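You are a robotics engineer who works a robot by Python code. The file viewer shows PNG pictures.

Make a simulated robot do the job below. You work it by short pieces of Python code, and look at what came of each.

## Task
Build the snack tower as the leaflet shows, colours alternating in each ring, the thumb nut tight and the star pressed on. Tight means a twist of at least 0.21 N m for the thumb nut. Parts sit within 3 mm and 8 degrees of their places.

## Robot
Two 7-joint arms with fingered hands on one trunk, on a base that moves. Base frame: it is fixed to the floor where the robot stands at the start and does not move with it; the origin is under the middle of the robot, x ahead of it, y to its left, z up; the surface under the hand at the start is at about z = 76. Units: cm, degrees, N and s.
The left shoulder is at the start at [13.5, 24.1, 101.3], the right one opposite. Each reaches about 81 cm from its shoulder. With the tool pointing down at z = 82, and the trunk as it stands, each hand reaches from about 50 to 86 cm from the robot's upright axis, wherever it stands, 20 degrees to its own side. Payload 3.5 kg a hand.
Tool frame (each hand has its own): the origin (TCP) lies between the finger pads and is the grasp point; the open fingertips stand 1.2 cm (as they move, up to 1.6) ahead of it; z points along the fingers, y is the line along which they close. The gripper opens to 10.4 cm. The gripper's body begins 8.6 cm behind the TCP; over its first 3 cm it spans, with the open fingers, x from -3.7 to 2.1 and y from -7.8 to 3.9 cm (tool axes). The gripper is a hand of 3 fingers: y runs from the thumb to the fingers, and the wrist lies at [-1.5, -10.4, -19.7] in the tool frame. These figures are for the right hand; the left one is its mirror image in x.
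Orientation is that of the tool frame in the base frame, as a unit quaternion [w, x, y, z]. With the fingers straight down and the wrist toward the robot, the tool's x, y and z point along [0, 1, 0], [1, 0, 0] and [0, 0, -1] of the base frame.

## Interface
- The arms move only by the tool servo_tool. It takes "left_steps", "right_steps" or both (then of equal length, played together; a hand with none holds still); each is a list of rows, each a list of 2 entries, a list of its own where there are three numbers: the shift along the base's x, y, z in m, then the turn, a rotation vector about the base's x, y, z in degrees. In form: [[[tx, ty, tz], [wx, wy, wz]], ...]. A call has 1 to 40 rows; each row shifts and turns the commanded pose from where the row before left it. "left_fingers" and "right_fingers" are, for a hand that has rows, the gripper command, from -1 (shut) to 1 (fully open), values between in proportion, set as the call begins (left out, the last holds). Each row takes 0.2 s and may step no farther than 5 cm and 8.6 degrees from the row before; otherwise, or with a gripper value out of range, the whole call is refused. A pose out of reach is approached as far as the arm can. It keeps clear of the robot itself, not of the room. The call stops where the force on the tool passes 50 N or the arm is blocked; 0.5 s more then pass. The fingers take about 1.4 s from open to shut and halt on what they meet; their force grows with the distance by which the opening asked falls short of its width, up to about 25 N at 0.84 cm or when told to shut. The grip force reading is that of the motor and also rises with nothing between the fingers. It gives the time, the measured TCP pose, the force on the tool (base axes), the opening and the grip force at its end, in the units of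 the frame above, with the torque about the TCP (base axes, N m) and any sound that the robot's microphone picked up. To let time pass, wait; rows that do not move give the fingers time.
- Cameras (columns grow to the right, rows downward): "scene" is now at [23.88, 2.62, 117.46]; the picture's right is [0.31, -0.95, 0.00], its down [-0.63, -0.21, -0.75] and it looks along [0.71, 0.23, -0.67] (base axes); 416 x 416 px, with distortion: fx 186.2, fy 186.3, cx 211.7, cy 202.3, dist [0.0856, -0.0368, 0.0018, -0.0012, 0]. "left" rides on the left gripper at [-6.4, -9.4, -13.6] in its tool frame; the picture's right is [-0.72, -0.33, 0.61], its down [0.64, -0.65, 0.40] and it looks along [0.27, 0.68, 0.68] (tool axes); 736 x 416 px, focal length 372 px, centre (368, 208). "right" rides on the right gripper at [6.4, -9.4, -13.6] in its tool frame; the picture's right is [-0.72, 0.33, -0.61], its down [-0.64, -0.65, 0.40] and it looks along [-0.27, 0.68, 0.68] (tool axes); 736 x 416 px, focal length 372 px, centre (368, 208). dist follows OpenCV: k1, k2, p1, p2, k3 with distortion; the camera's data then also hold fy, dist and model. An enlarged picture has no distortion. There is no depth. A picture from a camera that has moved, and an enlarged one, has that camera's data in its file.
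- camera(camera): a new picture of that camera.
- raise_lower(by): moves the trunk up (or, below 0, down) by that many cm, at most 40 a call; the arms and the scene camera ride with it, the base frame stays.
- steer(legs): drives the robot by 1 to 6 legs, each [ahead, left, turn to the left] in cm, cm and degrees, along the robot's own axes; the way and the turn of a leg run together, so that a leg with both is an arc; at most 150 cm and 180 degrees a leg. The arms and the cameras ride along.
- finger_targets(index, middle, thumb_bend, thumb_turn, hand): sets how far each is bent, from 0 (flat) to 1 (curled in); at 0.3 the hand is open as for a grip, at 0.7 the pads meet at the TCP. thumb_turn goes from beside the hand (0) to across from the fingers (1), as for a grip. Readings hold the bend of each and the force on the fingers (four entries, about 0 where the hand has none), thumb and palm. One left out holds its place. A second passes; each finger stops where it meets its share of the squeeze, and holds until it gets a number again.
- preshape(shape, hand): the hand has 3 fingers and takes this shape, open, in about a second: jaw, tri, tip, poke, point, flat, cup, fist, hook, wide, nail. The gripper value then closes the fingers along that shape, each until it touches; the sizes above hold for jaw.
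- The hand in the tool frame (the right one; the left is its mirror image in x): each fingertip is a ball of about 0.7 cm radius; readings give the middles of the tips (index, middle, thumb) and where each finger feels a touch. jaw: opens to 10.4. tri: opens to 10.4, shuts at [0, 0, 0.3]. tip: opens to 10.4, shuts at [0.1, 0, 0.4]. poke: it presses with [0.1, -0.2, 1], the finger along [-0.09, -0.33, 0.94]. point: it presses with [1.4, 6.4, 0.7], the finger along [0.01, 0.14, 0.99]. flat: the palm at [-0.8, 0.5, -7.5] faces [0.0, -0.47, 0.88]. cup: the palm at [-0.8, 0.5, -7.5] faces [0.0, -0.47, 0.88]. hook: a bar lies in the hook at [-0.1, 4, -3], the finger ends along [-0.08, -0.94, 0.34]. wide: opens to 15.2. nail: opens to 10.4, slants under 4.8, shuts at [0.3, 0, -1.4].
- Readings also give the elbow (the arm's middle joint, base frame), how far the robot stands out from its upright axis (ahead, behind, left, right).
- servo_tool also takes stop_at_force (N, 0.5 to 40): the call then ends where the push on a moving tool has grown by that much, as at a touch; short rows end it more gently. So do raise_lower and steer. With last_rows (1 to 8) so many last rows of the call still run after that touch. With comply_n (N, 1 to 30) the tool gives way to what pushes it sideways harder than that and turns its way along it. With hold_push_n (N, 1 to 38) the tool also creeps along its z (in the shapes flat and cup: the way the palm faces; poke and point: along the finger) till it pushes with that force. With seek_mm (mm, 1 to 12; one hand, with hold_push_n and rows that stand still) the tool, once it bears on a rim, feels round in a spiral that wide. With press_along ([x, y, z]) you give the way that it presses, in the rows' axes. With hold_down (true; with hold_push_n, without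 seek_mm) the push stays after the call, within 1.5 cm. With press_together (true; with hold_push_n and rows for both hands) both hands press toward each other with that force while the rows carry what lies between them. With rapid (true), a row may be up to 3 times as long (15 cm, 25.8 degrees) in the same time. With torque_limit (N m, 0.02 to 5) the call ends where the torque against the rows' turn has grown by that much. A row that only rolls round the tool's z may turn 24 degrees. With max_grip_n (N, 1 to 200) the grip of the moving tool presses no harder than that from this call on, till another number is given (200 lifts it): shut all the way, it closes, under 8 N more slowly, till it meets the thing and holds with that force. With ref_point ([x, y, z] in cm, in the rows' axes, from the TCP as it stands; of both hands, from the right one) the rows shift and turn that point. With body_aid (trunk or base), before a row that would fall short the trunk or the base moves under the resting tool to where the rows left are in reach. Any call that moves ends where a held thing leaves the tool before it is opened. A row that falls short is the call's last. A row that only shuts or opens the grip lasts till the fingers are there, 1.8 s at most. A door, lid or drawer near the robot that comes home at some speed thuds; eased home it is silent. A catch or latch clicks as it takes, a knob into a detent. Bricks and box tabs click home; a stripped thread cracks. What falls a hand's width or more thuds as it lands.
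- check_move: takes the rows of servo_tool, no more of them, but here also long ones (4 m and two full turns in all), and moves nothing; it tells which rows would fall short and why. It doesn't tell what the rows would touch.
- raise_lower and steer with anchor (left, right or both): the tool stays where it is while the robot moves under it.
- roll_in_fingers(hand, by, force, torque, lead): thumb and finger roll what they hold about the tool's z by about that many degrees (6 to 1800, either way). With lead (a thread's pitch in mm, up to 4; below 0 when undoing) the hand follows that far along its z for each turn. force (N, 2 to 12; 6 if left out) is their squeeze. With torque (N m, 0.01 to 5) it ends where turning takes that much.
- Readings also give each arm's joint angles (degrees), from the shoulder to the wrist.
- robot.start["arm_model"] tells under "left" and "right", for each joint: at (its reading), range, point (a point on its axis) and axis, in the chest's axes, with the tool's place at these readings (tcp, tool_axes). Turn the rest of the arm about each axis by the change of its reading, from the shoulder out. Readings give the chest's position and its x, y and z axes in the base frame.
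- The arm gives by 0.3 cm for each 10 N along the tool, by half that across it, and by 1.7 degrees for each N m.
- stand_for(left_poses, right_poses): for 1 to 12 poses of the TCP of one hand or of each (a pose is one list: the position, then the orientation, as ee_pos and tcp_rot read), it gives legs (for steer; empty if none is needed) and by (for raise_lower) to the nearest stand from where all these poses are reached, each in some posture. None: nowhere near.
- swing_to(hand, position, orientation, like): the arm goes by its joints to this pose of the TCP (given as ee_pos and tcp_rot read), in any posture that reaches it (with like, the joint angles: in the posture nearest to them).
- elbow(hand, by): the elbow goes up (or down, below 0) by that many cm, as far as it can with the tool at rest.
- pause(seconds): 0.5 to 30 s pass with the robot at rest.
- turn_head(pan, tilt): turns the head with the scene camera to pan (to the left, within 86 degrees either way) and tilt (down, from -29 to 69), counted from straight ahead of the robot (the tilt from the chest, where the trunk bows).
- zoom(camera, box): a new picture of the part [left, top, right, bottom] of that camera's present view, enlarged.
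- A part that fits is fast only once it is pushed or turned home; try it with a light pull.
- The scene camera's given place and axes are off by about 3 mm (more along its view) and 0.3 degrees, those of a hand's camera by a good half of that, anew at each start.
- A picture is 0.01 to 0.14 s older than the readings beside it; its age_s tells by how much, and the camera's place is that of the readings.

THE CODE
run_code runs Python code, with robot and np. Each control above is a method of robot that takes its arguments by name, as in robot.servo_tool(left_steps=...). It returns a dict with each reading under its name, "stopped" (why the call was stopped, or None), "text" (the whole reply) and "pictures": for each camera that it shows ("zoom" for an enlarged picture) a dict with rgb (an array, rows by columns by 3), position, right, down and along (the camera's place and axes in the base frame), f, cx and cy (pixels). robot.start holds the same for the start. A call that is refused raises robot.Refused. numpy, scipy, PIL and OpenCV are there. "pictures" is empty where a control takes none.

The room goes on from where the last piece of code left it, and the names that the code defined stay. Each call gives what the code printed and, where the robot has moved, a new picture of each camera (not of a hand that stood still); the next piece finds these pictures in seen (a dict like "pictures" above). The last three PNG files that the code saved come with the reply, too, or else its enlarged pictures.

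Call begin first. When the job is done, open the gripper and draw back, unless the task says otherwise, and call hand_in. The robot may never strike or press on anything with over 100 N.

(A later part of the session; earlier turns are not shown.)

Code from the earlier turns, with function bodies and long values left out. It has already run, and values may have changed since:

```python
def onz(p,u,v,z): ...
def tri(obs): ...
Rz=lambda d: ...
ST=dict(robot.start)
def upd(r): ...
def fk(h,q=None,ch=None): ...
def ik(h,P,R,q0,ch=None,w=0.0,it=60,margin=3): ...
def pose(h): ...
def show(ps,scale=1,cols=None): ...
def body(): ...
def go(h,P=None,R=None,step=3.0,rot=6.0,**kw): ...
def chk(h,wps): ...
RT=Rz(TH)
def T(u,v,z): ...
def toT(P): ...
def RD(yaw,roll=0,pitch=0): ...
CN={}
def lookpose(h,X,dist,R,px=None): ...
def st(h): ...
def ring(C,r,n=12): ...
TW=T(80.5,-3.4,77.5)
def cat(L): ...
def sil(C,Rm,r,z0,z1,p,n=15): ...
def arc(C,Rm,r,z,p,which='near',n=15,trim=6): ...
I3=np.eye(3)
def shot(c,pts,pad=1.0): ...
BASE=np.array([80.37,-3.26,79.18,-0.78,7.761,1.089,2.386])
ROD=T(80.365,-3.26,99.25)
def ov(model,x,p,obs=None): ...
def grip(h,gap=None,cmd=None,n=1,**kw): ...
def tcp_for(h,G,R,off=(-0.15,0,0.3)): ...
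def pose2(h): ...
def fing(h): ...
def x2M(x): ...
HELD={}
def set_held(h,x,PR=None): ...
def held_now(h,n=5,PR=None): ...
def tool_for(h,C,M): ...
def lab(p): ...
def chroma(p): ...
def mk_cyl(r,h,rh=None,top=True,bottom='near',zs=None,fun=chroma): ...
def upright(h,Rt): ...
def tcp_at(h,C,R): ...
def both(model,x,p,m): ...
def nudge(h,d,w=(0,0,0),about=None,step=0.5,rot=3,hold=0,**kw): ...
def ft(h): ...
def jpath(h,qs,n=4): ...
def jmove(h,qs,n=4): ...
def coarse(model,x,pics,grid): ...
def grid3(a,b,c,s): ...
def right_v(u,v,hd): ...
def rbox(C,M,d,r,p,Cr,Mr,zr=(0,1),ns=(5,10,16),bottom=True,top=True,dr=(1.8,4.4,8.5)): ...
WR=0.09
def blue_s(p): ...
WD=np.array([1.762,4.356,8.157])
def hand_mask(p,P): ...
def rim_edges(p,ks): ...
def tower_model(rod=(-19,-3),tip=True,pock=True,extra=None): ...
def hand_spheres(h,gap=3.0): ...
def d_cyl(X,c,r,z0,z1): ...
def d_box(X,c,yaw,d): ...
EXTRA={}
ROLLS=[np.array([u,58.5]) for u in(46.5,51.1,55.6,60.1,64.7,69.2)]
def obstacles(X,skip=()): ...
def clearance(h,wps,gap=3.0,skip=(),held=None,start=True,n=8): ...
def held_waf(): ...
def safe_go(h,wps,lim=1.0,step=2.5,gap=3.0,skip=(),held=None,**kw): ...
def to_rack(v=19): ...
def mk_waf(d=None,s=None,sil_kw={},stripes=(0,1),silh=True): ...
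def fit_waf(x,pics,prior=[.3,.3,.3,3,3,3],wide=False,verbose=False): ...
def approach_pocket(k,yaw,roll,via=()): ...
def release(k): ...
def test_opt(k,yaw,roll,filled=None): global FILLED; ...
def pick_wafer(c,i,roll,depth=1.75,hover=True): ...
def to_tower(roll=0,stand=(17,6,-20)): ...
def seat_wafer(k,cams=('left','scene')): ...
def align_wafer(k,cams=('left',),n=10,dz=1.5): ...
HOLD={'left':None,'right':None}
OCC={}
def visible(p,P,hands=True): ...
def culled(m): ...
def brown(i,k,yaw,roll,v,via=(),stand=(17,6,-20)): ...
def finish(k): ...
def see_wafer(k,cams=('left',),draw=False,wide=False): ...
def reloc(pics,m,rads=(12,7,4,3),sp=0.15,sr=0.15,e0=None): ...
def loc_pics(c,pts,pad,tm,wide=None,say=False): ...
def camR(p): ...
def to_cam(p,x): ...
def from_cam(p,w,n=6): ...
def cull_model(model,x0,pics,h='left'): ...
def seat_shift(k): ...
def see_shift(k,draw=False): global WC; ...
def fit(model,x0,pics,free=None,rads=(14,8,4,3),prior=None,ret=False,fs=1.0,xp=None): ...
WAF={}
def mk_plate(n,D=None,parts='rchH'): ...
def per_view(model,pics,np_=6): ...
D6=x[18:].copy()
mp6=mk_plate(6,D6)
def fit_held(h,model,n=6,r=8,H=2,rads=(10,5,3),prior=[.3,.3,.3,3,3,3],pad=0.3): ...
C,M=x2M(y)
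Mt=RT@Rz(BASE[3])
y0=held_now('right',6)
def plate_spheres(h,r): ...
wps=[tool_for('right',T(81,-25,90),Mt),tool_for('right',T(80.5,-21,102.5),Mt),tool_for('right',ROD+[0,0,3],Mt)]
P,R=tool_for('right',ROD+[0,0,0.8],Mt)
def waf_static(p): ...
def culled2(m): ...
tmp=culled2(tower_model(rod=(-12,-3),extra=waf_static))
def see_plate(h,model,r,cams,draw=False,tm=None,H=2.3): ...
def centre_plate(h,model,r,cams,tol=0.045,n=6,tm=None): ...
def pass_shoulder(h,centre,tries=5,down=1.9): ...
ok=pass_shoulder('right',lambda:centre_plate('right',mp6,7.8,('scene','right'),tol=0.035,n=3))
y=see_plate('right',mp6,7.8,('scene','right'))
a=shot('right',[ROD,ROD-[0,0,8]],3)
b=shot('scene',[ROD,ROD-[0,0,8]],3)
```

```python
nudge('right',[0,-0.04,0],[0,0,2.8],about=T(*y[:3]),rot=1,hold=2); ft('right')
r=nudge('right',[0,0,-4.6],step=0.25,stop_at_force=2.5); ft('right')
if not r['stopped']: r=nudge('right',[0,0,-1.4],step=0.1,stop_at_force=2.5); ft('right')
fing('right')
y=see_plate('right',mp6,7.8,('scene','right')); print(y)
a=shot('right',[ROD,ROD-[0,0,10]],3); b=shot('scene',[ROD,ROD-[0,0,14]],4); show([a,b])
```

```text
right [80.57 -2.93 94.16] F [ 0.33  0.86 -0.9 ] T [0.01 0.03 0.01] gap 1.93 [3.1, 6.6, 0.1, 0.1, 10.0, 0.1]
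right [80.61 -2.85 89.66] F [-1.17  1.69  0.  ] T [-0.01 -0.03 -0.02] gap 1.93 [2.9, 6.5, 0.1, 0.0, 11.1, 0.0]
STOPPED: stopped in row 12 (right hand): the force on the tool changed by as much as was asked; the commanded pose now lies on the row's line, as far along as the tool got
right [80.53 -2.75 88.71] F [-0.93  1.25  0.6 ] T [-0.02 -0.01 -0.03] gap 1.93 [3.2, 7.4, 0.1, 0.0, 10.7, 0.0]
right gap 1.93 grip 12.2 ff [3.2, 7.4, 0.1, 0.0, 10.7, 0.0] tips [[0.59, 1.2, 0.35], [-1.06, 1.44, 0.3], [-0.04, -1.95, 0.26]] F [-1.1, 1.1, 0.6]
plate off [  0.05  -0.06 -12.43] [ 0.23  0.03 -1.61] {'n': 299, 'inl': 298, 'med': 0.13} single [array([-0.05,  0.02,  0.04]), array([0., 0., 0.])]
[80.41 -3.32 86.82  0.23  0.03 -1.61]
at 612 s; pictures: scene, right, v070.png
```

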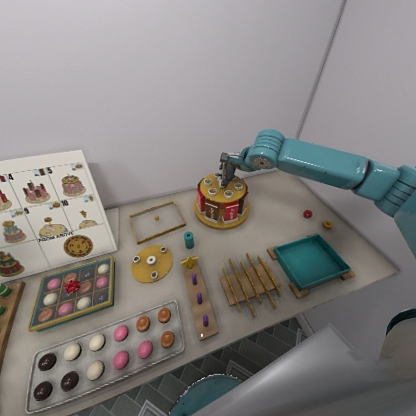

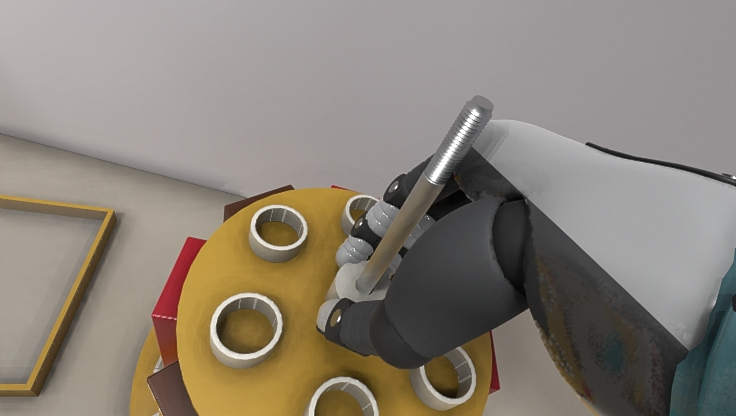

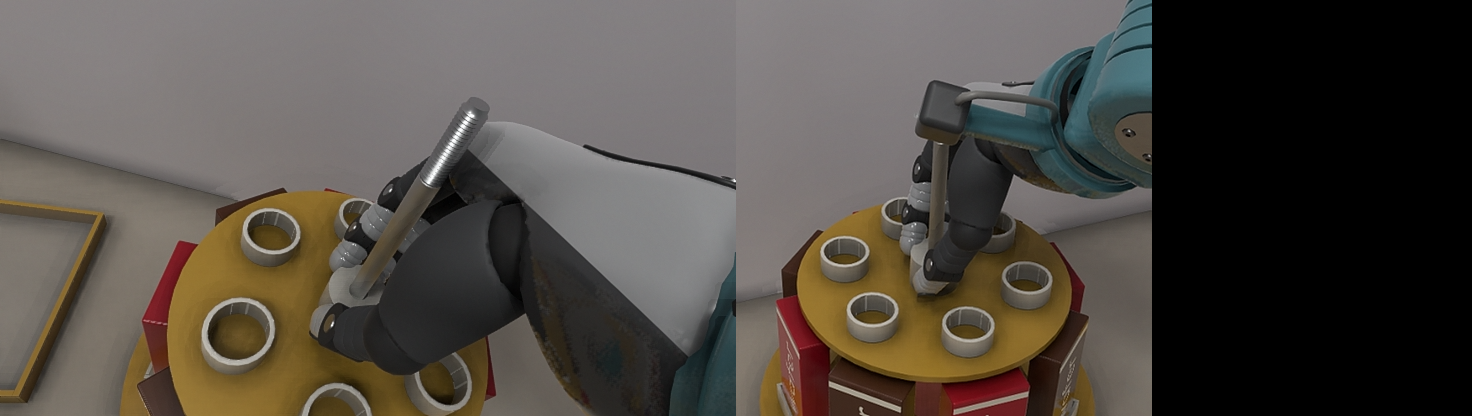

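```python
nudge('right',[0,0,0.08],hold=1); grip('right',4.0); HOLD['right']=None
P,R=pose('right'); print(clearance('right',[(P-R[:,2]*10,R)],4.0,skip=('pink',)))
r=go('right',P-R[:,2]*2.5,R,step=0.4,stop_at_force=3); assert not r['stopped']
go('right',P-R[:,2]*14,R,step=1.5)
PL6=y.copy()
OCC['p6']=lambda X:d_cyl(X,BASE,7.75,86.8,87.1); EXTRA['p6']=lambda X:np.minimum(d_cyl(X,BASE,7.75,86.8,87.1),d_cyl(X,BASE,6.6,86.8,88.3))
safe_go('right',[(T(72,-14,108),RD(-5,0))],gap=4)
tmp=culled2(tower_model(rod=(-9,-3),extra=waf_static))
pics=[loc_pics(c,ring(T(*PL6[:3]),8),0.5,tmp,wide=np.vstack([ring(TW+[0,0,1.5],9.5),ROD]),say=True) for c in('right','scene')]
y,info=fit(mp6,PL6,pics,rads=(8,5,3),prior=[.2,.2,.2,2,2,3]); print(y,info); PL6=y.copy()
TE=T(68.8,13,76); st_=shot('scene',[TE,TE+[0,0,6]],2)
show([both(mp6,y,pics[0],tmp),st_])
```

```text
[('rod', 0.3), ('w7', 3.7), ('w0', 3.7)]
  right [-0.09 -0.02 -0.01 -0.06  0.12 -0.08] {'n': 283, 'inl': 273, 'med': 0.21}
  scene [ 0.02 -0.   -0.    0.02  0.04  0.04] {'n': 324, 'inl': 314, 'med': 0.14}
[80.37 -3.33 86.83 -0.06 -0.08 -1.17] {'n': 468, 'inl': 461, 'med': 0.14}
at 619 s; pictures: scene, right, v071.png
```

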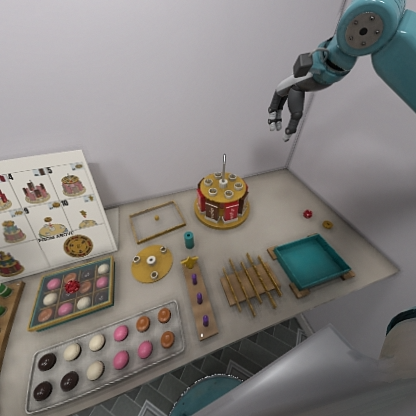

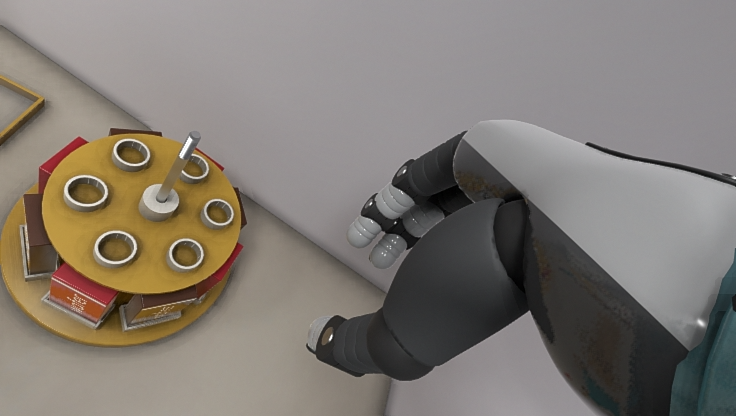

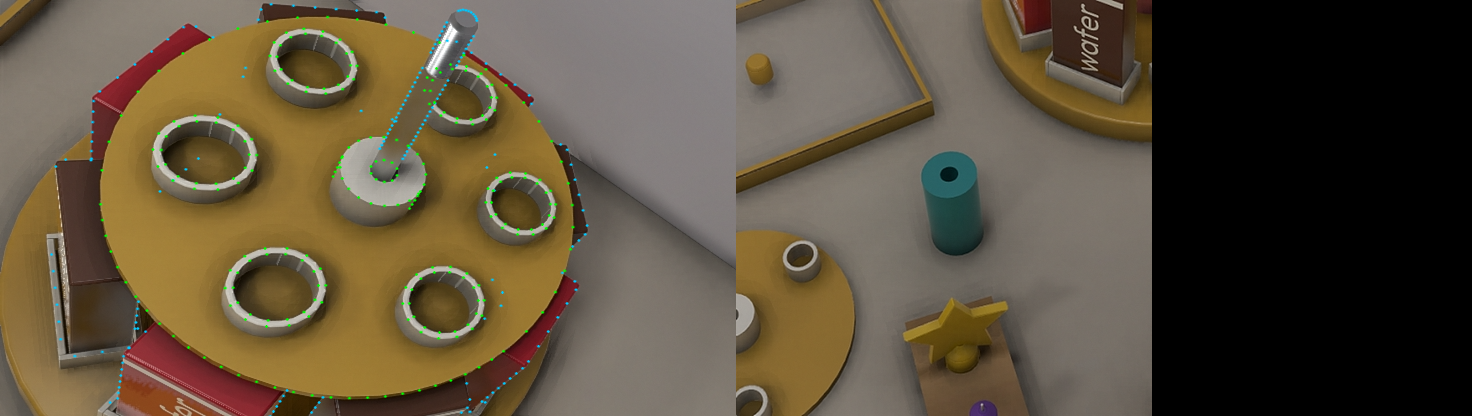

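```python
EXTRA['star']=lambda X:d_box(X,[61,15,76],0,[2,6,8.5]); EXTRA['candles']=lambda X:d_box(X,[51,15,76],0,[14,3,7])
R=RD(-10,5); P=lookpose('right',TE+[0,0,3],27,R,(250,230)); print(toT(P))
safe_go('right',[(T(66,0,104),R),(P+[0,0,3],R)],gap=4); st('right')
zt=shot('right',[TE,TE+[0,0,6]],2.2)
top=onz(st_,949-736,174,81.4); print(toT(top))
tp=[zt,st_]
x=np.r_[toT(top)[:2],76,1.5,5.4,0.445]
def m_cyl(x,p,ref):
    C=T(*x[:3]); r,h,rh=x[3:6]
    return [(*sil(C,I3,r,0.3,h,p),chroma,'edge',2),(*arc(C,I3,r,h,p,'all',30),lab,'edge',1.5),(*arc(C,I3,r,0,p,'near'),chroma,'edge',2),(*arc(C,I3,rh,h,p,'all',12),lab,'edge',2)]
xs=[]
for p in tp:
    y=coarse(m_cyl,x,[p],grid3(.6,.6,0,.1)); y,info=fit(m_cyl,y,[p],free=[0,1,3,4,5],rads=(10,6,3)); print(y,info); xs.append(y)
show([ov(m_cyl,y,p) for y,p in zip(xs,tp)])
```

```text
[63.45  8.67 88.03]
right T [63.44  8.53 91.02] rv [  4.5  -0.2 -10.2] F [0.3, 0.6, 0.5] gap 4.05 grip 0.2 q [  86   42  -79  138   45 -106  104] elb [ 54.9 -20.2 106.8] wr [ 52.7   7.5 110.7]
[68.6  12.19 81.4 ]
[68.52 12.15 76.    1.4   5.36  0.45] {'n': 85, 'inl': 85, 'med': 0.08}
[68.64 12.2  76.    1.38  5.37  0.44] {'n': 78, 'inl': 78, 'med': 0.16}
at 622 s; pictures: scene, right, v072.png
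```

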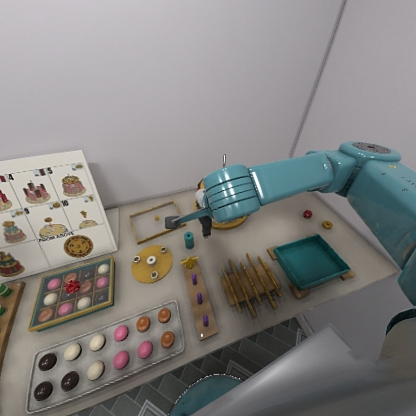

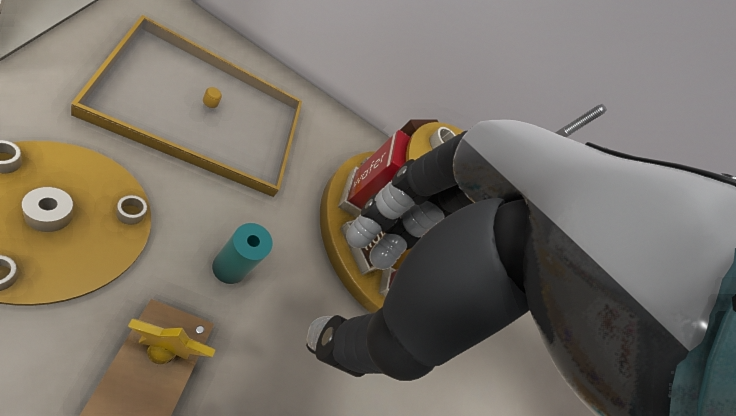

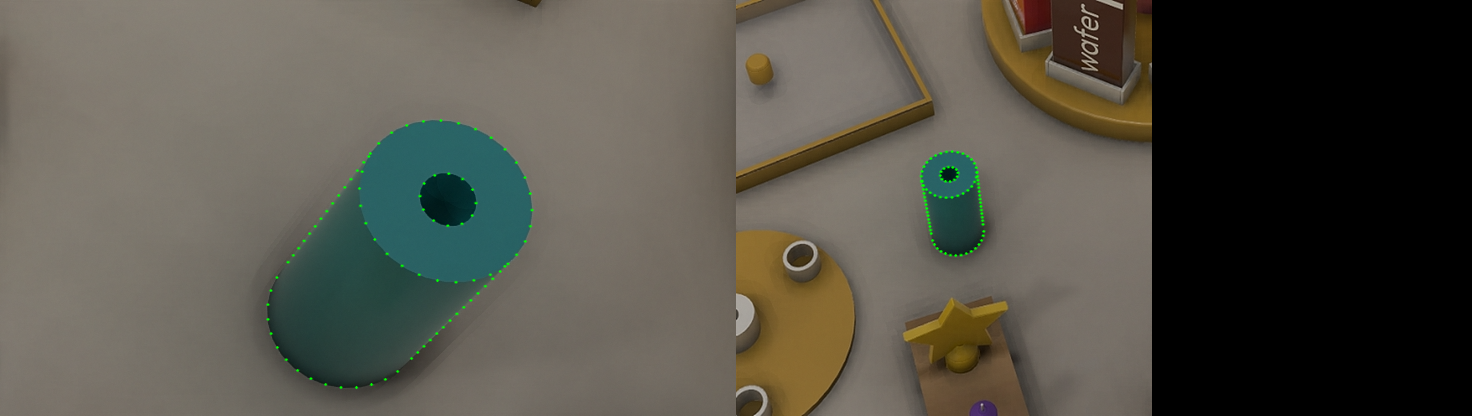

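```python
mt=mk_cyl(1.39,5.34,rh=0.445,top=True); XT=np.r_[68.54,12.16,76.05,0,0]
Rg=RD(-10,15); grip('right',4.6)
Pg=tcp_for('right',T(XT[0],XT[1],81.4-1.7),Rg)
print(clearance('right',[(Pg+[0,0,5],Rg),(Pg,Rg)],4.6,start=False))
safe_go('right',[(Pg+[0,0,6],Rg)],gap=4.6)
z=shot('right',[T(*XT[:3]),T(*XT[:3])+[0,0,5.4]],2); y,info=fit(mt,XT,[z],free=[0,1,2],rads=(14,8,3),prior=[.3,.3,.1,1,1]); print(y,info); assert info['inl']>45
Pg=tcp_for('right',T(y[0],y[1],81.4-1.7),Rg)
r=go('right',Pg,Rg,step=0.7,stop_at_force=3); assert not r['stopped']
grip('right',cmd=-1,max_grip_n=9,n=3); set_held('right',y); fing('right')
nudge('right',[0,0,4],step=0.7,hold=5); upd(robot.pause(seconds=3)); fing('right')
y,z=fit_held('right',mt,n=5,r=1.4,H=5.4,rads=(16,10,5,3),prior=[.3,.3,.2,4,4],pad=1)
show(ov(mt,y,z))
```

```text
[('star', 0.8), ('table', 2.6), ('base', 4.5)]
[68.49 12.26 75.97  0.    0.  ] {'n': 56, 'inl': 56, 'med': 0.22}
right gap 2.22 grip 6.0 ff [2.0, 2.9, 0.1, 0.1, 5.0, 0.0] tips [[0.62, 1.62, 0.38], [-1.11, 1.79, 0.39], [0.1, -1.63, 0.27]] F [-0.5, -1.5, 0.7]
right gap 2.1 grip 6.3 ff [2.4, 3.0, 0.0, 0.1, 4.9, 0.1] tips [[0.64, 1.71, 0.33], [-1.11, 1.79, 0.39], [0.03, -1.81, 0.32]] F [1.1, 0.5, -0.2]
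held [68.53 12.26 80.1   1.95 -0.48] change [ 0.06  0.03  0.1   1.9  -0.47] {'n': 52, 'inl': 51, 'med': 0.16}
at 635 s; pictures: scene, right, v073.png
```

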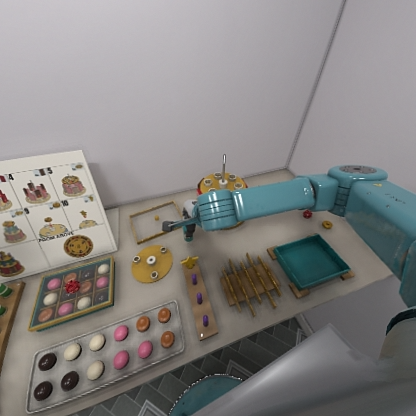

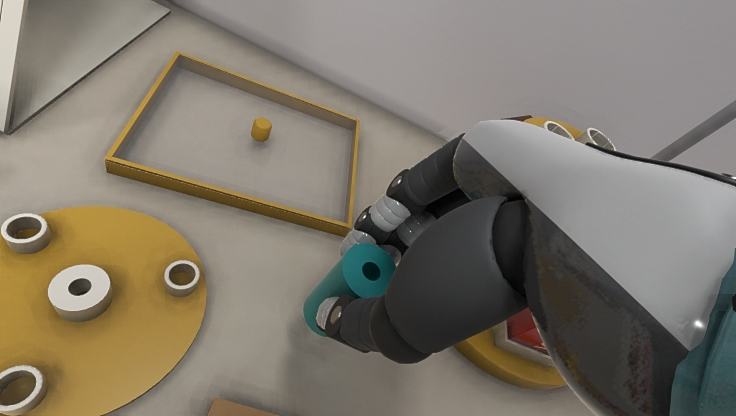

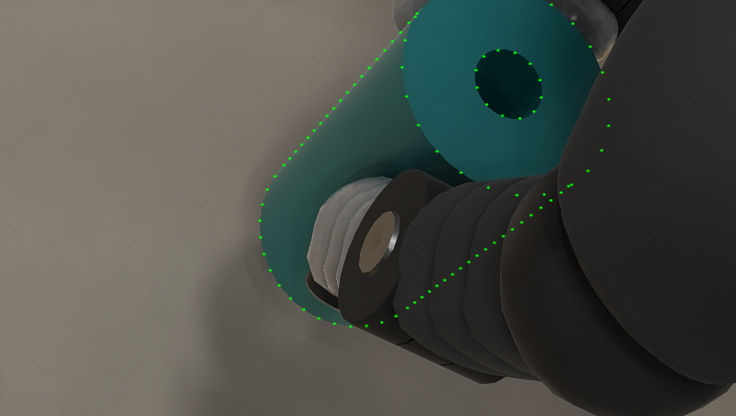

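```python
HOLD['right']=np.array([np.r_[HELD['right'][0]+HELD['right'][1]@[0,0,zz],1.45] for zz in(1.0,2.5,4)])
Rg=upright('right',RD(-10,15))
safe_go('right',[(tcp_at('right',T(68.5,11,92),Rg),Rg),(tcp_at('right',T(74,4,102),Rg),Rg),(tcp_at('right',ROD+[0,0,2.5],Rg),Rg)],gap=2.8,held=HOLD['right'],step=1.5,lim=0.8)
go('right',tcp_at('right',ROD+[0,0,0.7],Rg),Rg,step=0.5,stop_at_force=2.5); st('right')
for yaw,roll,pitch,d in[(-60,0,-15,33),(-55,15,-10,33),(-45,10,-20,33),(-70,20,-10,33)]:
    R=RD(yaw,roll,pitch); P=lookpose('left',ROD-[0,0,3],d,R,(530,150)); q,e=ik('left',P,R,ST['left_joint angles'])
    print(yaw,roll,pitch,toT(P),'cam',toT(P+R@CN['left'][0]),round(e,1),q.round(0),clearance('left',[(P,R)],start=False))
```

```text
right T [ 80.16  -3.12 103.81] rv [ 13.2  -0.6 -10.1] F [0.4, 0.1, -0.4] gap 2.27 grip 6.3 q [ 96  55 -63 102  65 -84  63] elb [ 51.2 -26.  112. ] wr [ 69.   -7.3 122.8]
-60 0 -15 [ 83.24  13.23 106.11] cam [ 71.39  20.94 116.81] 0.0 [106.  -2. -73.  45.  99. -56. -23.] [('back', 8.5), ('rod', 15.1), ('leaflet', 17.4)]
-55 15 -10 [ 79.69  10.84 109.6 ] cam [ 65.47  15.06 119.3 ] 0.0 [114.  -2. -80.  63.  80. -58.   2.] [('back', 12.3), ('rod', 14.6), ('p6', 21.0)]
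-45 10 -20 [ 77.11  12.8  106.68] cam [ 61.95  16.7  114.99] 0.0 [110.  11. -84.  89.  62. -51.  33.] [('back', 14.8), ('rod', 15.0), ('p6', 19.4)]
-70 20 -10 [ 82.24  10.12 110.2 ] cam [ 68.84  17.61 119.07] 0.0 [112.  -7. -75.  48.  92. -57. -30.] [('back', 10.2), ('rod', 14.5), ('p6', 21.4)]
at 641 s; pictures: scene, right
```

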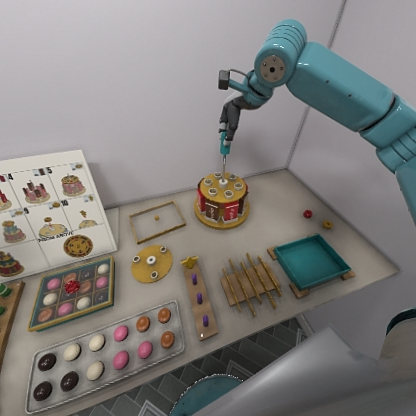

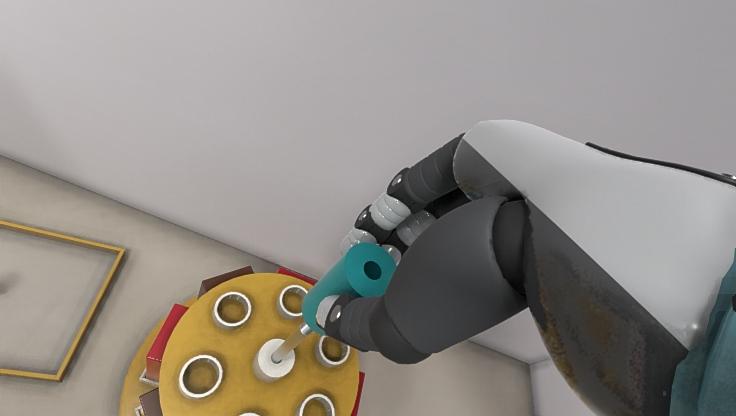

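```python
RL=RD(-65,0,-30); PLO=lookpose('left',ROD-[0,0,3],33,RL,(540,160)); print(toT(PLO),toT(PLO+RL@CN['left'][0]),clearance('left',[(PLO,RL)],start=False))
safe_go('left',[(T(68,34,114),RD(-40,0,-10)),(PLO+[0,0,4],RL),(PLO,RL)],lim=3); st('left')
def plate_static(p): return [l for l in mk_plate(6,D6,'c')(PL6,p,PL6)]
def both_static(p): return waf_static(p)+plate_static(p)
tmt=culled2(tower_model(rod=(-9,-3),extra=both_static))
WIDE=np.vstack([ring(TW+[0,0,1.5],9.5),ring(TW+[0,0,11],7)])
def see_cyl(h,model,H,cams,draw=False,tm=None,target=None,r=1.5):
    tm=tm or tmt; PR=pose2(h); yh=held_now(h,5,PR); C=T(*yh[:3]); target=ROD if target is None else target
    pics=[loc_pics(c,np.vstack([ring(C,r),C-[0,0,3],ring(C+[0,0,H],r)]),0.6,tm,wide=WIDE,say=draw) for c in cams]
    y,info=fit(model,yh,pics,rads=(10,6,3,2),prior=[.2,.2,.15,2,2])
    assert np.abs(y[:3]-yh[:3]).max()<0.5,(y,yh)
    set_held(h,y,PR); print('off',y[:3]-toT(target),y[3:],info)
    if draw: show([both(model,y,p,tm) for p in pics],0.9)
    return y
y=see_cyl('right',mt,5.4,('right','left','scene'),draw=True)
```

```text
[ 84.    14.42 103.46] [ 71.88  25.25 110.53] [('back', 8.3), ('leaflet', 10.7), ('rod', 15.6)]
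left T [ 84.11  14.5  103.48] rv [-16.9 -26.6 -63.3] F [0.8, -0.3, 0.3] gap 3.0 grip 0.0 q [ 92   6 -63  54 103 -47 -38] elb [ 54.2  46.6 109.2] wr [ 77.4  32.3 115.4]
  right [ 0.   -0.01  0.08 -0.05  0.06 -0.03] {'n': 257, 'inl': 257, 'med': 0.17}
  left [-0.06  0.08  0.04  0.    0.05  0.02] {'n': 277, 'inl': 270, 'med': 0.21}
  scene [-0.02  0.01  0.08  0.04  0.08  0.07] {'n': 436, 'inl': 431, 'med': 0.16}
off [-0.09 -0.12  0.65] [-0.18  0.77] {'n': 146, 'inl': 146, 'med': 0.37}
at 646 s; pictures: scene, left, v074.png
```

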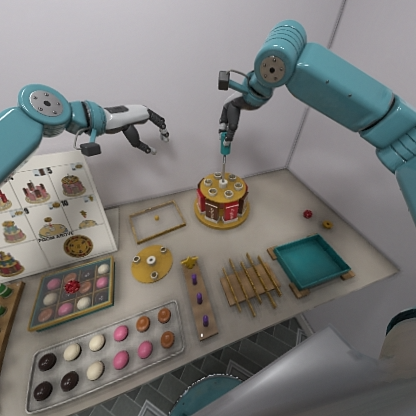

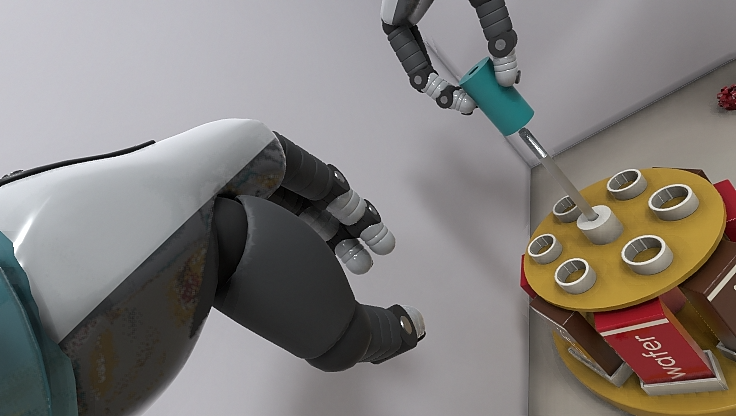

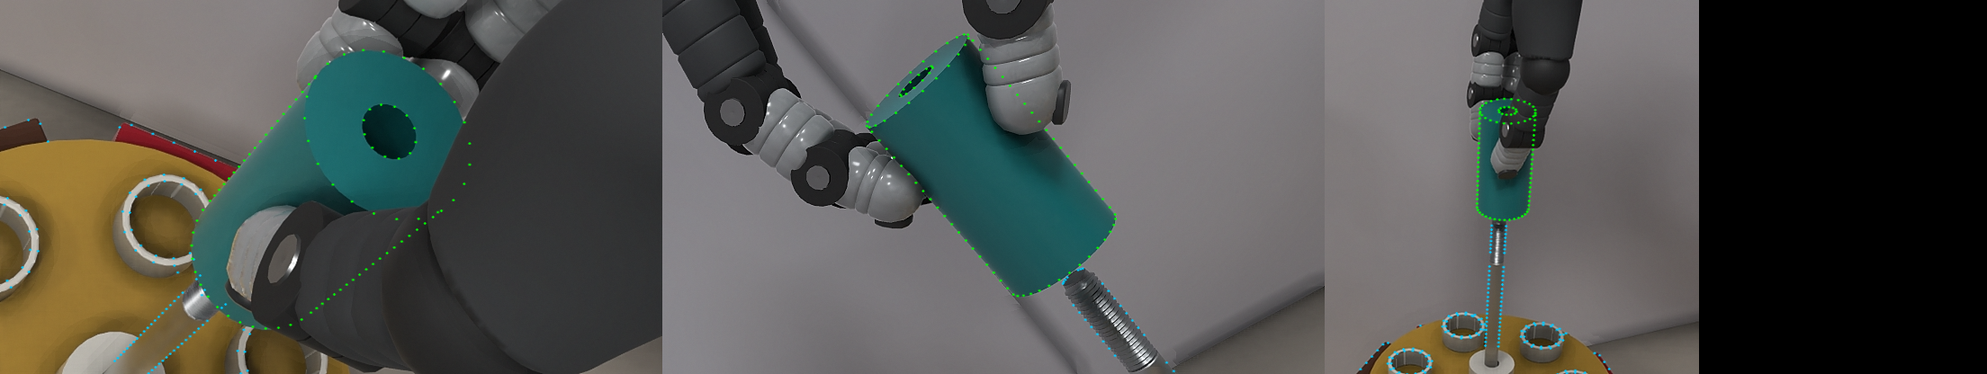

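```python
def centre_cyl(h,model,H,cams,tol=0.04,n=6,tm=None,target=None,r=1.5):
    target=ROD if target is None else target
    for i in range(n):
        y=see_cyl(h,model,H,cams,tm=tm,target=target,r=r); d=toT(target)-y[:3]; assert np.abs(d[:2]).max()<0.6
        tilt=np.abs(y[3:5]).max()>0.7
        if np.hypot(d[0],d[1])<tol and not tilt: break
        nudge(h,[0.75*d[0],0.75*d[1],0],[-0.7*y[3],-0.7*y[4],0] if tilt else [0,0,0],about=T(*y[:3]),hold=2)
    return y
C3=('right','left','scene')
y=centre_cyl('right',mt,5.4,C3)
r=nudge('right',[0,0,-2.6],step=0.12,stop_at_force=2); ft('right'); assert not r['stopped']
y=centre_cyl('right',mt,5.4,C3,tol=0.035,n=3)
ok=pass_shoulder('right',lambda:centre_cyl('right',mt,5.4,C3,tol=0.03,n=3),down=1.6); assert ok
y=see_cyl('right',mt,5.4,C3)
r=nudge('right',[0,0,89.1-y[2]+0.6],step=0.3,stop_at_force=2.5); ft('right')
if not r['stopped']: r=nudge('right',[0,0,-1.1],step=0.1,stop_at_force=2.2); ft('right')
y=see_cyl('right',mt,5.4,C3,draw=True); print(y)
```

```text
off [-0.08 -0.13  0.65] [-0.25  0.64] {'n': 133, 'inl': 133, 'med': 0.34}
off [0.07 0.01 0.62] [0.41 0.06] {'n': 139, 'inl': 139, 'med': 0.35}
off [-0.02  0.06  0.62] [0.46 0.03] {'n': 159, 'inl': 159, 'med': 0.3}
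off [ 0.03 -0.05  0.6 ] [ 0.46 -0.11] {'n': 134, 'inl': 134, 'med': 0.43}
off [0.01 0.   0.61] [0.42 0.08] {'n': 153, 'inl': 153, 'med': 0.35}
right [ 80.33  -3.06 101.2 ] F [ 0.03  0.2  -0.4 ] T [0.   0.01 0.  ] gap 1.98 [1.4, 3.3, 0.1, 0.1, 4.9, 0.0]
off [ 0.02 -0.03 -2.03] [0.44 0.42] {'n': 165, 'inl': 165, 'med': 0.29}
off [ 0.02 -0.03 -2.05] [0.53 0.43] {'n': 168, 'inl': 168, 'med': 0.25}
right [80.22 -2.95 99.56] F [ 0.41 -0.67 -1.  ] T [0.01 0.03 0.02] gap 2.03 [1.5, 3.7, 0.1, 0.1, 5.2, 0.0]
off [-0.04  0.02 -3.56] [0.36 0.65] {'n': 150, 'inl': 150, 'med': 0.37}
right [80.2  -3.11 93.57] F [1.12 0.75 0.1 ] T [-0.02  0.01  0.01] gap 2.03 [1.3, 3.7, 0.1, 0.1, 5.1, 0.1]
STOPPED: stopped in row 9 (right hand): the force on the tool changed by as much as was asked; the commanded pose now lies on the row's line, as far along as the tool got
right [80.17 -2.95 92.95] F [ 0.68 -0.91  0.1 ] T [-0.   -0.03 -0.01] gap 2.23 [1.9, 4.4, 0.1, 0.1, 6.6, 0.0]
  right [ 0.08 -0.12  0.   -0.01  0.09 -0.04] {'n': 219, 'inl': 216, 'med': 0.22}
  left [-0.08  0.06 -0.01  0.02  0.01 -0.01] {'n': 290, 'inl': 283, 'med': 0.27}
  scene [ 0.   -0.01  0.07  0.02  0.06  0.06] {'n': 513, 'inl': 506, 'med': 0.17}
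off [ -0.05  -0.04 -10.13] [0.32 0.74] {'n': 129, 'inl': 129, 'med': 0.21}
[80.31 -3.3  89.12  0.32  0.74]
at 665 s; pictures: scene, right, v075.png
```

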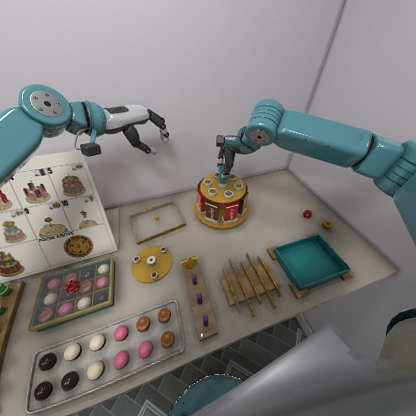

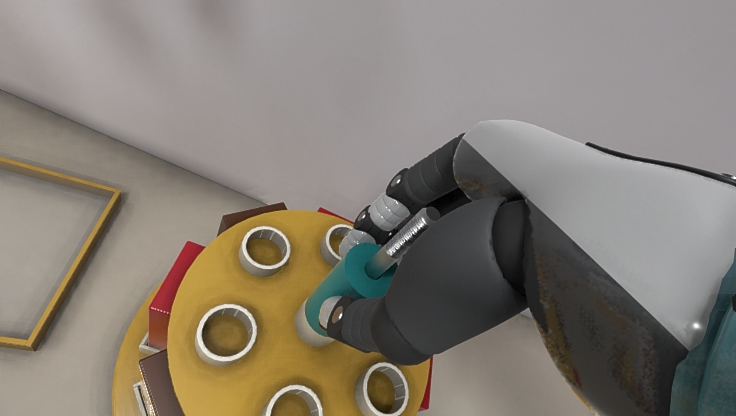

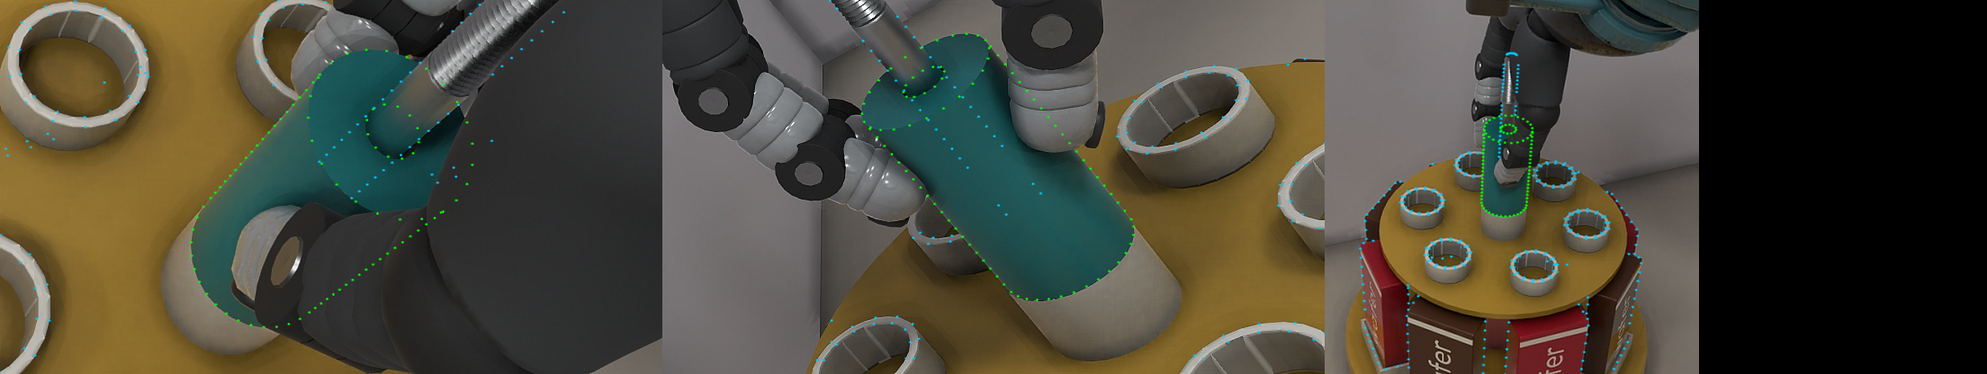

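```python
grip('right',4.4); HOLD['right']=None
OCC['teal']=lambda X:d_cyl(X,BASE,1.39,87,94.45); EXTRA['teal']=OCC['teal']
P,R=pose('right'); r=go('right',P+[0,0,3]-R[:,2]*1,R,step=0.6,stop_at_force=3); assert not r['stopped']
go('right',P+[0,0,6]-R[:,2]*6,R,step=1.5)
safe_go('left',[(PLO+[0,0,6],RL),(T(66,36,114),RD(-40,0,-10)),(T(58,52,112),RD(-30))],lim=3)
safe_go('right',[(T(68,0,114),RD(-10,25))])
def park_right():
    p,R,pts=fk('right',[11,20,-25,138,-148,-16,147]); 
    for q in jpath('right',[[20,25,-30,135,20,10,-20]],5):
        pp,_,pts=fk('right',q); print(q.round(0),toT(pp),toT(pts[3]))
park_right()
```

```text
[ 86.  56. -46. 126.  69. -73.  62.] [ 70.18   9.01 110.35] [ 50.38 -26.41 109.89]
[ 70.  48. -42. 128.  57. -52.  41.] [ 69.74  16.63 108.37] [ 51.03 -23.71 103.33]
[ 53.  40. -38. 131.  45. -32.  21.] [ 67.72  21.4  108.67] [ 48.99 -20.96  96.38]
[ 37.  33. -34. 133.  32. -11.   0.] [ 65.21  22.12 110.64] [ 44.27 -18.21  90.13]
[ 20.  25. -30. 135.  20.  10. -20.] [ 62.33  18.7  112.75] [ 37.3  -15.46  85.61]
at 677 s; pictures: scene, right, left
```

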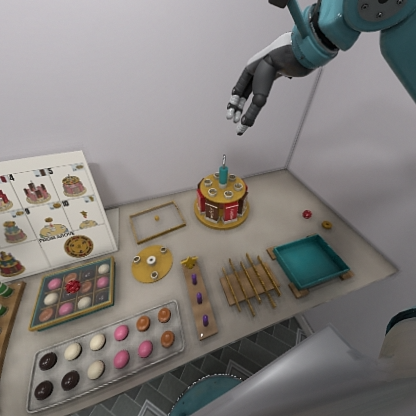

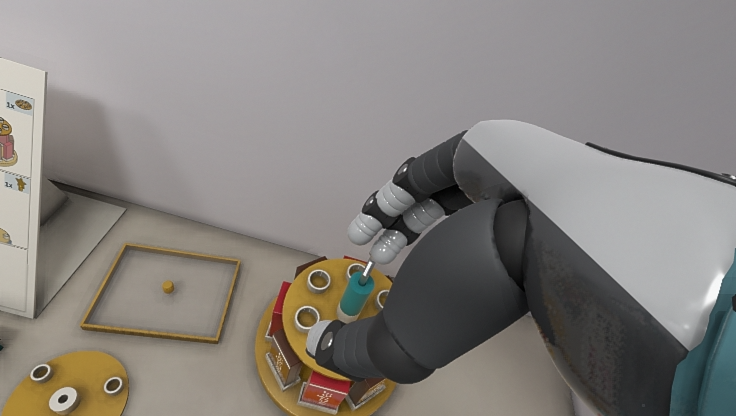

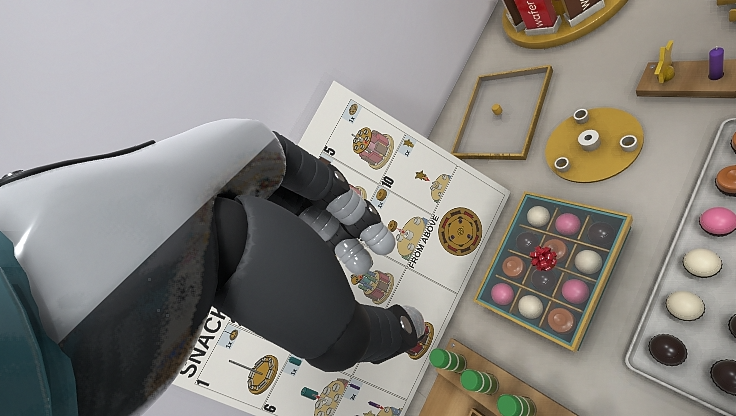

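```python
jmove('right',[[11,20,-25,138,32,16,-33]],5)
for k in range(3):
    r=upd(robot.elbow(hand='right',by=-12))
st('right'); body(); print(right_v(17,5,-20))
upd(robot.turn_head(pan=15,tilt=45))
RC=T(58,58.5,80)
rp=[T(c[0],c[1],zz) for c in ROLLS for zz in(77,83)]
RR=[]
for R,d in[(RD(-50,0),32),(RD(-10,0),34)]:
    P=lookpose('left',RC,d,R,(545,200)); print(toT(P))
    safe_go('left',[(P+[0,0,3],R)]); st('left'); RR.append(shot('left',rp,1.5))
show(RR)
```

```text
Traceback (most recent call last):
  File "code112", line 2, in <module>
    jmove('right',[[11,20,-25,138,32,16,-33]],5)
    ~~~~~^^^^^^^^^^^^^^^^^^^^^^^^^^^^^^^^^^^^^^^
  File "code50", line 13, in jmove
    p,R,pts=fk(h,q); r=swing(h,p,R,q)
                       ~~~~~^^^^^^^^^
  File "code15", line 6, in swing
    r=upd(robot.swing_to(**kw))
          ~~~~~~~~~~~~~~^^^^^^
Refused: it found no way there; nothing moved
at 682 s; pictures: scene, right
```

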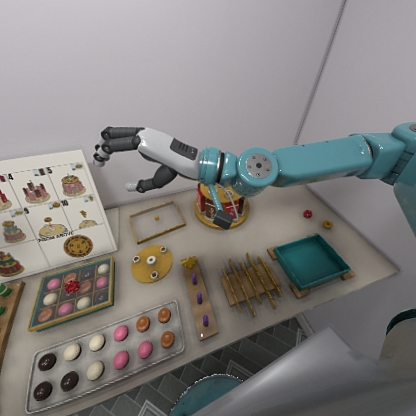

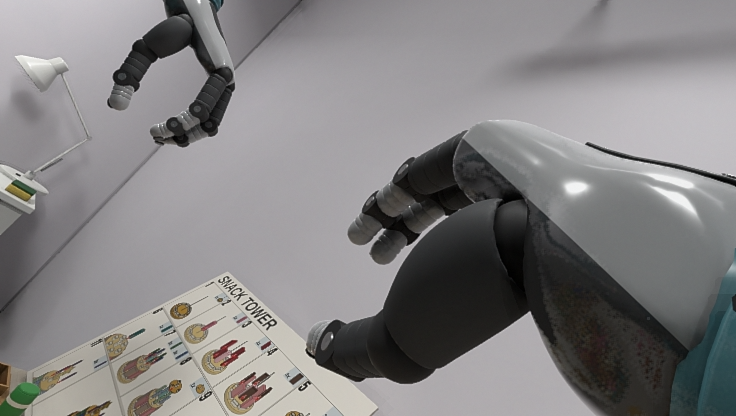

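```python
st('right')
for k in range(3): r=upd(robot.elbow(hand='right',by=-12))
st('right')
p,R,pts=fk('right',[11,20,-25,138,32,16,-33]); print(toT(p)); t=chk('right',[(p,R)])['text']; print(t)
if t.startswith('every'):
    go('right',p,R,step=2,rot=4)
    for k in range(3): r=upd(robot.elbow(hand='right',by=-12))
st('right'); body(); print(right_v(17,5,-20))
```

```text
right T [ 64.82  22.65 109.11] rv [ 36.5 -53.4  58.9] F [-0.1, 0.2, -0.4] gap 4.49 grip 0.1 q [ 96  55 -91 132 142  20 -58] elb [ 51.3 -25.7 110.5] wr [ 57.2   1.6 109.3]
right T [ 64.79  22.64 109.13] rv [ 36.7 -53.3  59.1] F [-0.1, 0.0, -0.5] gap 4.49 grip 0.0 q [ 83  54 -76 132 161  16 -81] elb [ 50.8 -25.5 106.8] wr [ 57.2   1.6 109.3]
[ 62.13  14.09 113.46]
every row is in reach
right fingertips at the last pose, as now bent (base frame): [[58.2, 23.6, 116.2], [59.2, 22.3, 116.6], [60.7, 23.0, 110.9]]
right T [ 62.08  14.16 113.5 ] rv [  15.9 -107.5   29.2] F [-0.3, -0.1, 0.0] gap 4.49 grip 0.1 q [  7  11 -20 138  -9  14   6] elb [30.5 -9.6 82.6] wr [50.1  3.  98.3]
t 690.1 base [15.25, 20.25, 14.3] chest [22.04, 22.26, 112.95] [0.9499, 0.2439, -0.1956] trunk [-22.5, 52.9] out [49.3, 24.0, 59.5, 35.0]
-25.096500691534526
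at 690 s; pictures: scene, right
```

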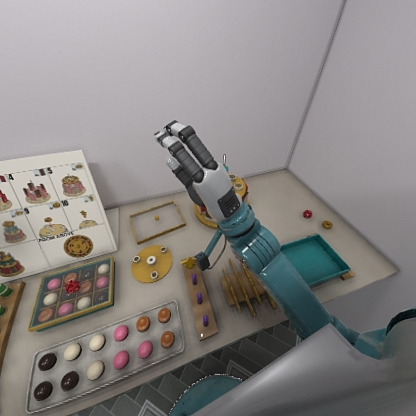

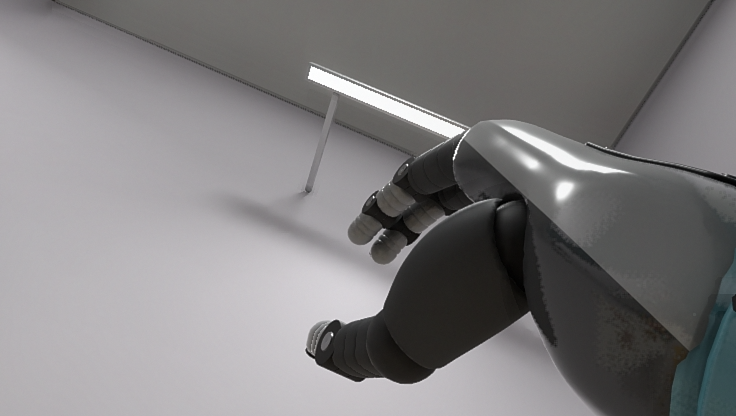

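```python
upd(robot.turn_head(pan=15,tilt=45))
RC=T(58,58.5,80)
rp=[T(c[0],c[1],zz) for c in ROLLS for zz in(77,83)]
RR=[]
for R,d in[(RD(-50,0),32),(RD(-10,0),34)]:
    P=lookpose('left',RC,d,R,(545,200)); print(toT(P))
    safe_go('left',[(P+[0,0,3],R)]); st('left'); RR.append(shot('left',rp,1.5))
show(RR)
```

```text
[60.81 69.03 94.19]
left T [60.71 69.01 97.21] rv [  0.2   0.2 -50.1] F [0.5, -0.3, 0.7] gap 3.0 grip 0.1 q [ 92  82 -71  85 118 -78 -55] elb [ 28.1  73.  112.4] wr [ 55.3  77.8 116.8]
[52.45 68.7  95.93]
left T [52.64 68.53 98.98] rv [ 0.1 -0.3 -9.9] F [-0.2, 0.1, -0.2] gap 3.0 grip 0.0 q [ 96 108 -73 119 100 -62  -5] elb [ 15.   71.7 114.2] wr [ 42.6  71.8 118.8]
at 696 s; pictures: scene, left, v076.png
```

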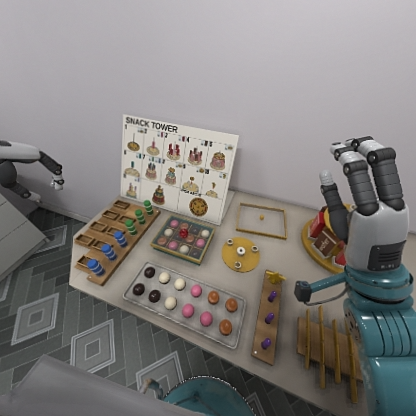

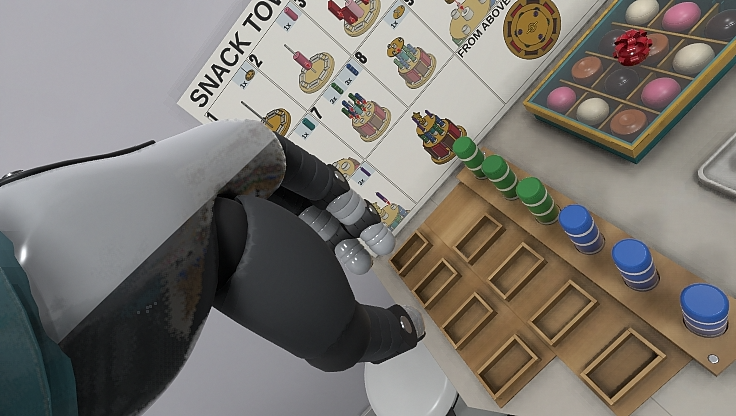

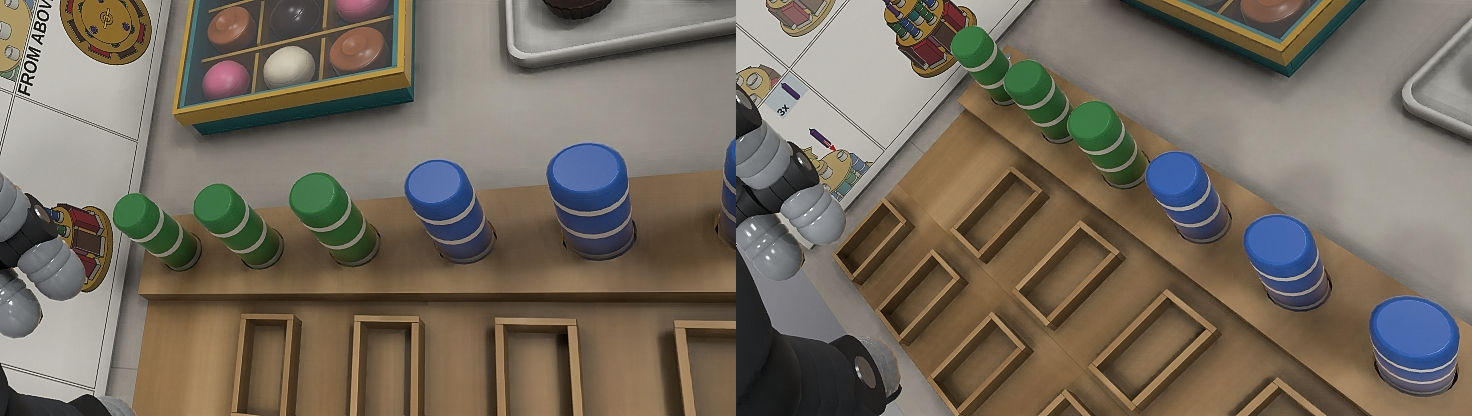

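```python
def rarc(C,M,r,z,rho,up,p,which,n=14,trim=8):
    """outline of a rounded rim"""
    P,Tn=arc(C,M,r-rho,z-up*rho,p,which,n,trim); V=P-p['position']; N=np.cross(Tn,V); N/=np.linalg.norm(N,axis=1)[:,None]
    out=(P-(C+M@[0,0,z-up*rho]))/(r-rho)+up*M[:,2]; N*=np.sign((N*out).sum(1))[:,None]
    return P+rho*N,Tn
def redch(p): return p['rgb'][...,0].astype(float)
def mk_roll(D=None,bottom=True,z0=0.3,stripes=(0,1,2)):
    """D: r, rho, h, s0, s1, s2 (from the top)"""
    def m(x,p,ref):
        d=x[5:11] if D is None else D; C,M=x2M(x[:5]); r,rho,h=d[:3]; Cr,Mr=x2M(ref[:5])
        L=[(*sil(C,M,r,z0,h-0.3,p,18),chroma,'edge',2),(*rarc(C,M,r,h,rho,1,p,'far'),chroma,'edge',2)]
        if bottom: L.append((*rarc(C,M,r,0,rho,-1,p,'near',12),chroma,'edge',2))
        V=p['position']-(Cr+Mr@[0,0,4]); dist=np.linalg.norm(V); wpx=0.24*p['f']/dist*np.sqrt(1-(V@Mr[:,2]/dist)**2)
        L.append((*cat([arc(C,M,r,h-d[3+i],p,'near',9,20) for i in stripes]),redch,('ridge',max(1.1,0.5*wpx)),6))
        return L
    return m
X,e=tri([(RR[0],587,171),(RR[1],1280-736,243)]); top=toT(X); print(top,e)
for a,b in[((592,210),(1287-736,282)),((594,235),(1294-736,297))]: 
    print(toT(onz(RR[0],*a,0)*0+tri([(RR[0],*a),(RR[1],*b)])[0]))
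mrf=mk_roll(None,bottom=False,z0=2.0)
x=np.r_[top[0],top[1],top[2]-7,0,0,1.1,0.2,7,1.6,3.4,5.2]
x,info=fit(mrf,x,RR,free=[0,1,2,5,8,9],rads=(10,6,3)); print(x,info)
mv=per_view(mrf,RR,5)
x,info=fit(mv,np.r_[x[:5],x[:5],x[5:]],RR,free=[0,1,2,5,6,7,10,11,13,14,15],rads=(4,3,2),prior=[.05]*10+[.2]*6); print(np.round(x,3).tolist(),info)
show([ov(mv,x,p)[120:330,470:680] for p in RR],3)
```

```text
[50.97 58.33 83.06] [0.02155953664947185, 0.021559536649478565]
[50.82 58.78 80.32]
[50.91 58.73 77.76]
[51.03 58.38 76.31  0.    0.    1.09  0.2   7.    1.35  3.38  5.2 ] {'n': 116, 'inl': 108, 'med': 0.27}
[51.038, 58.374, 76.31, 0.0, 0.0, 51.017, 58.387, 76.307, 0.0, 0.0, 1.083, 0.14, 7.0, 1.337, 3.364, 5.424] {'n': 110, 'inl': 110, 'med': 0.19}
at 696 s; pictures: v077.png
```

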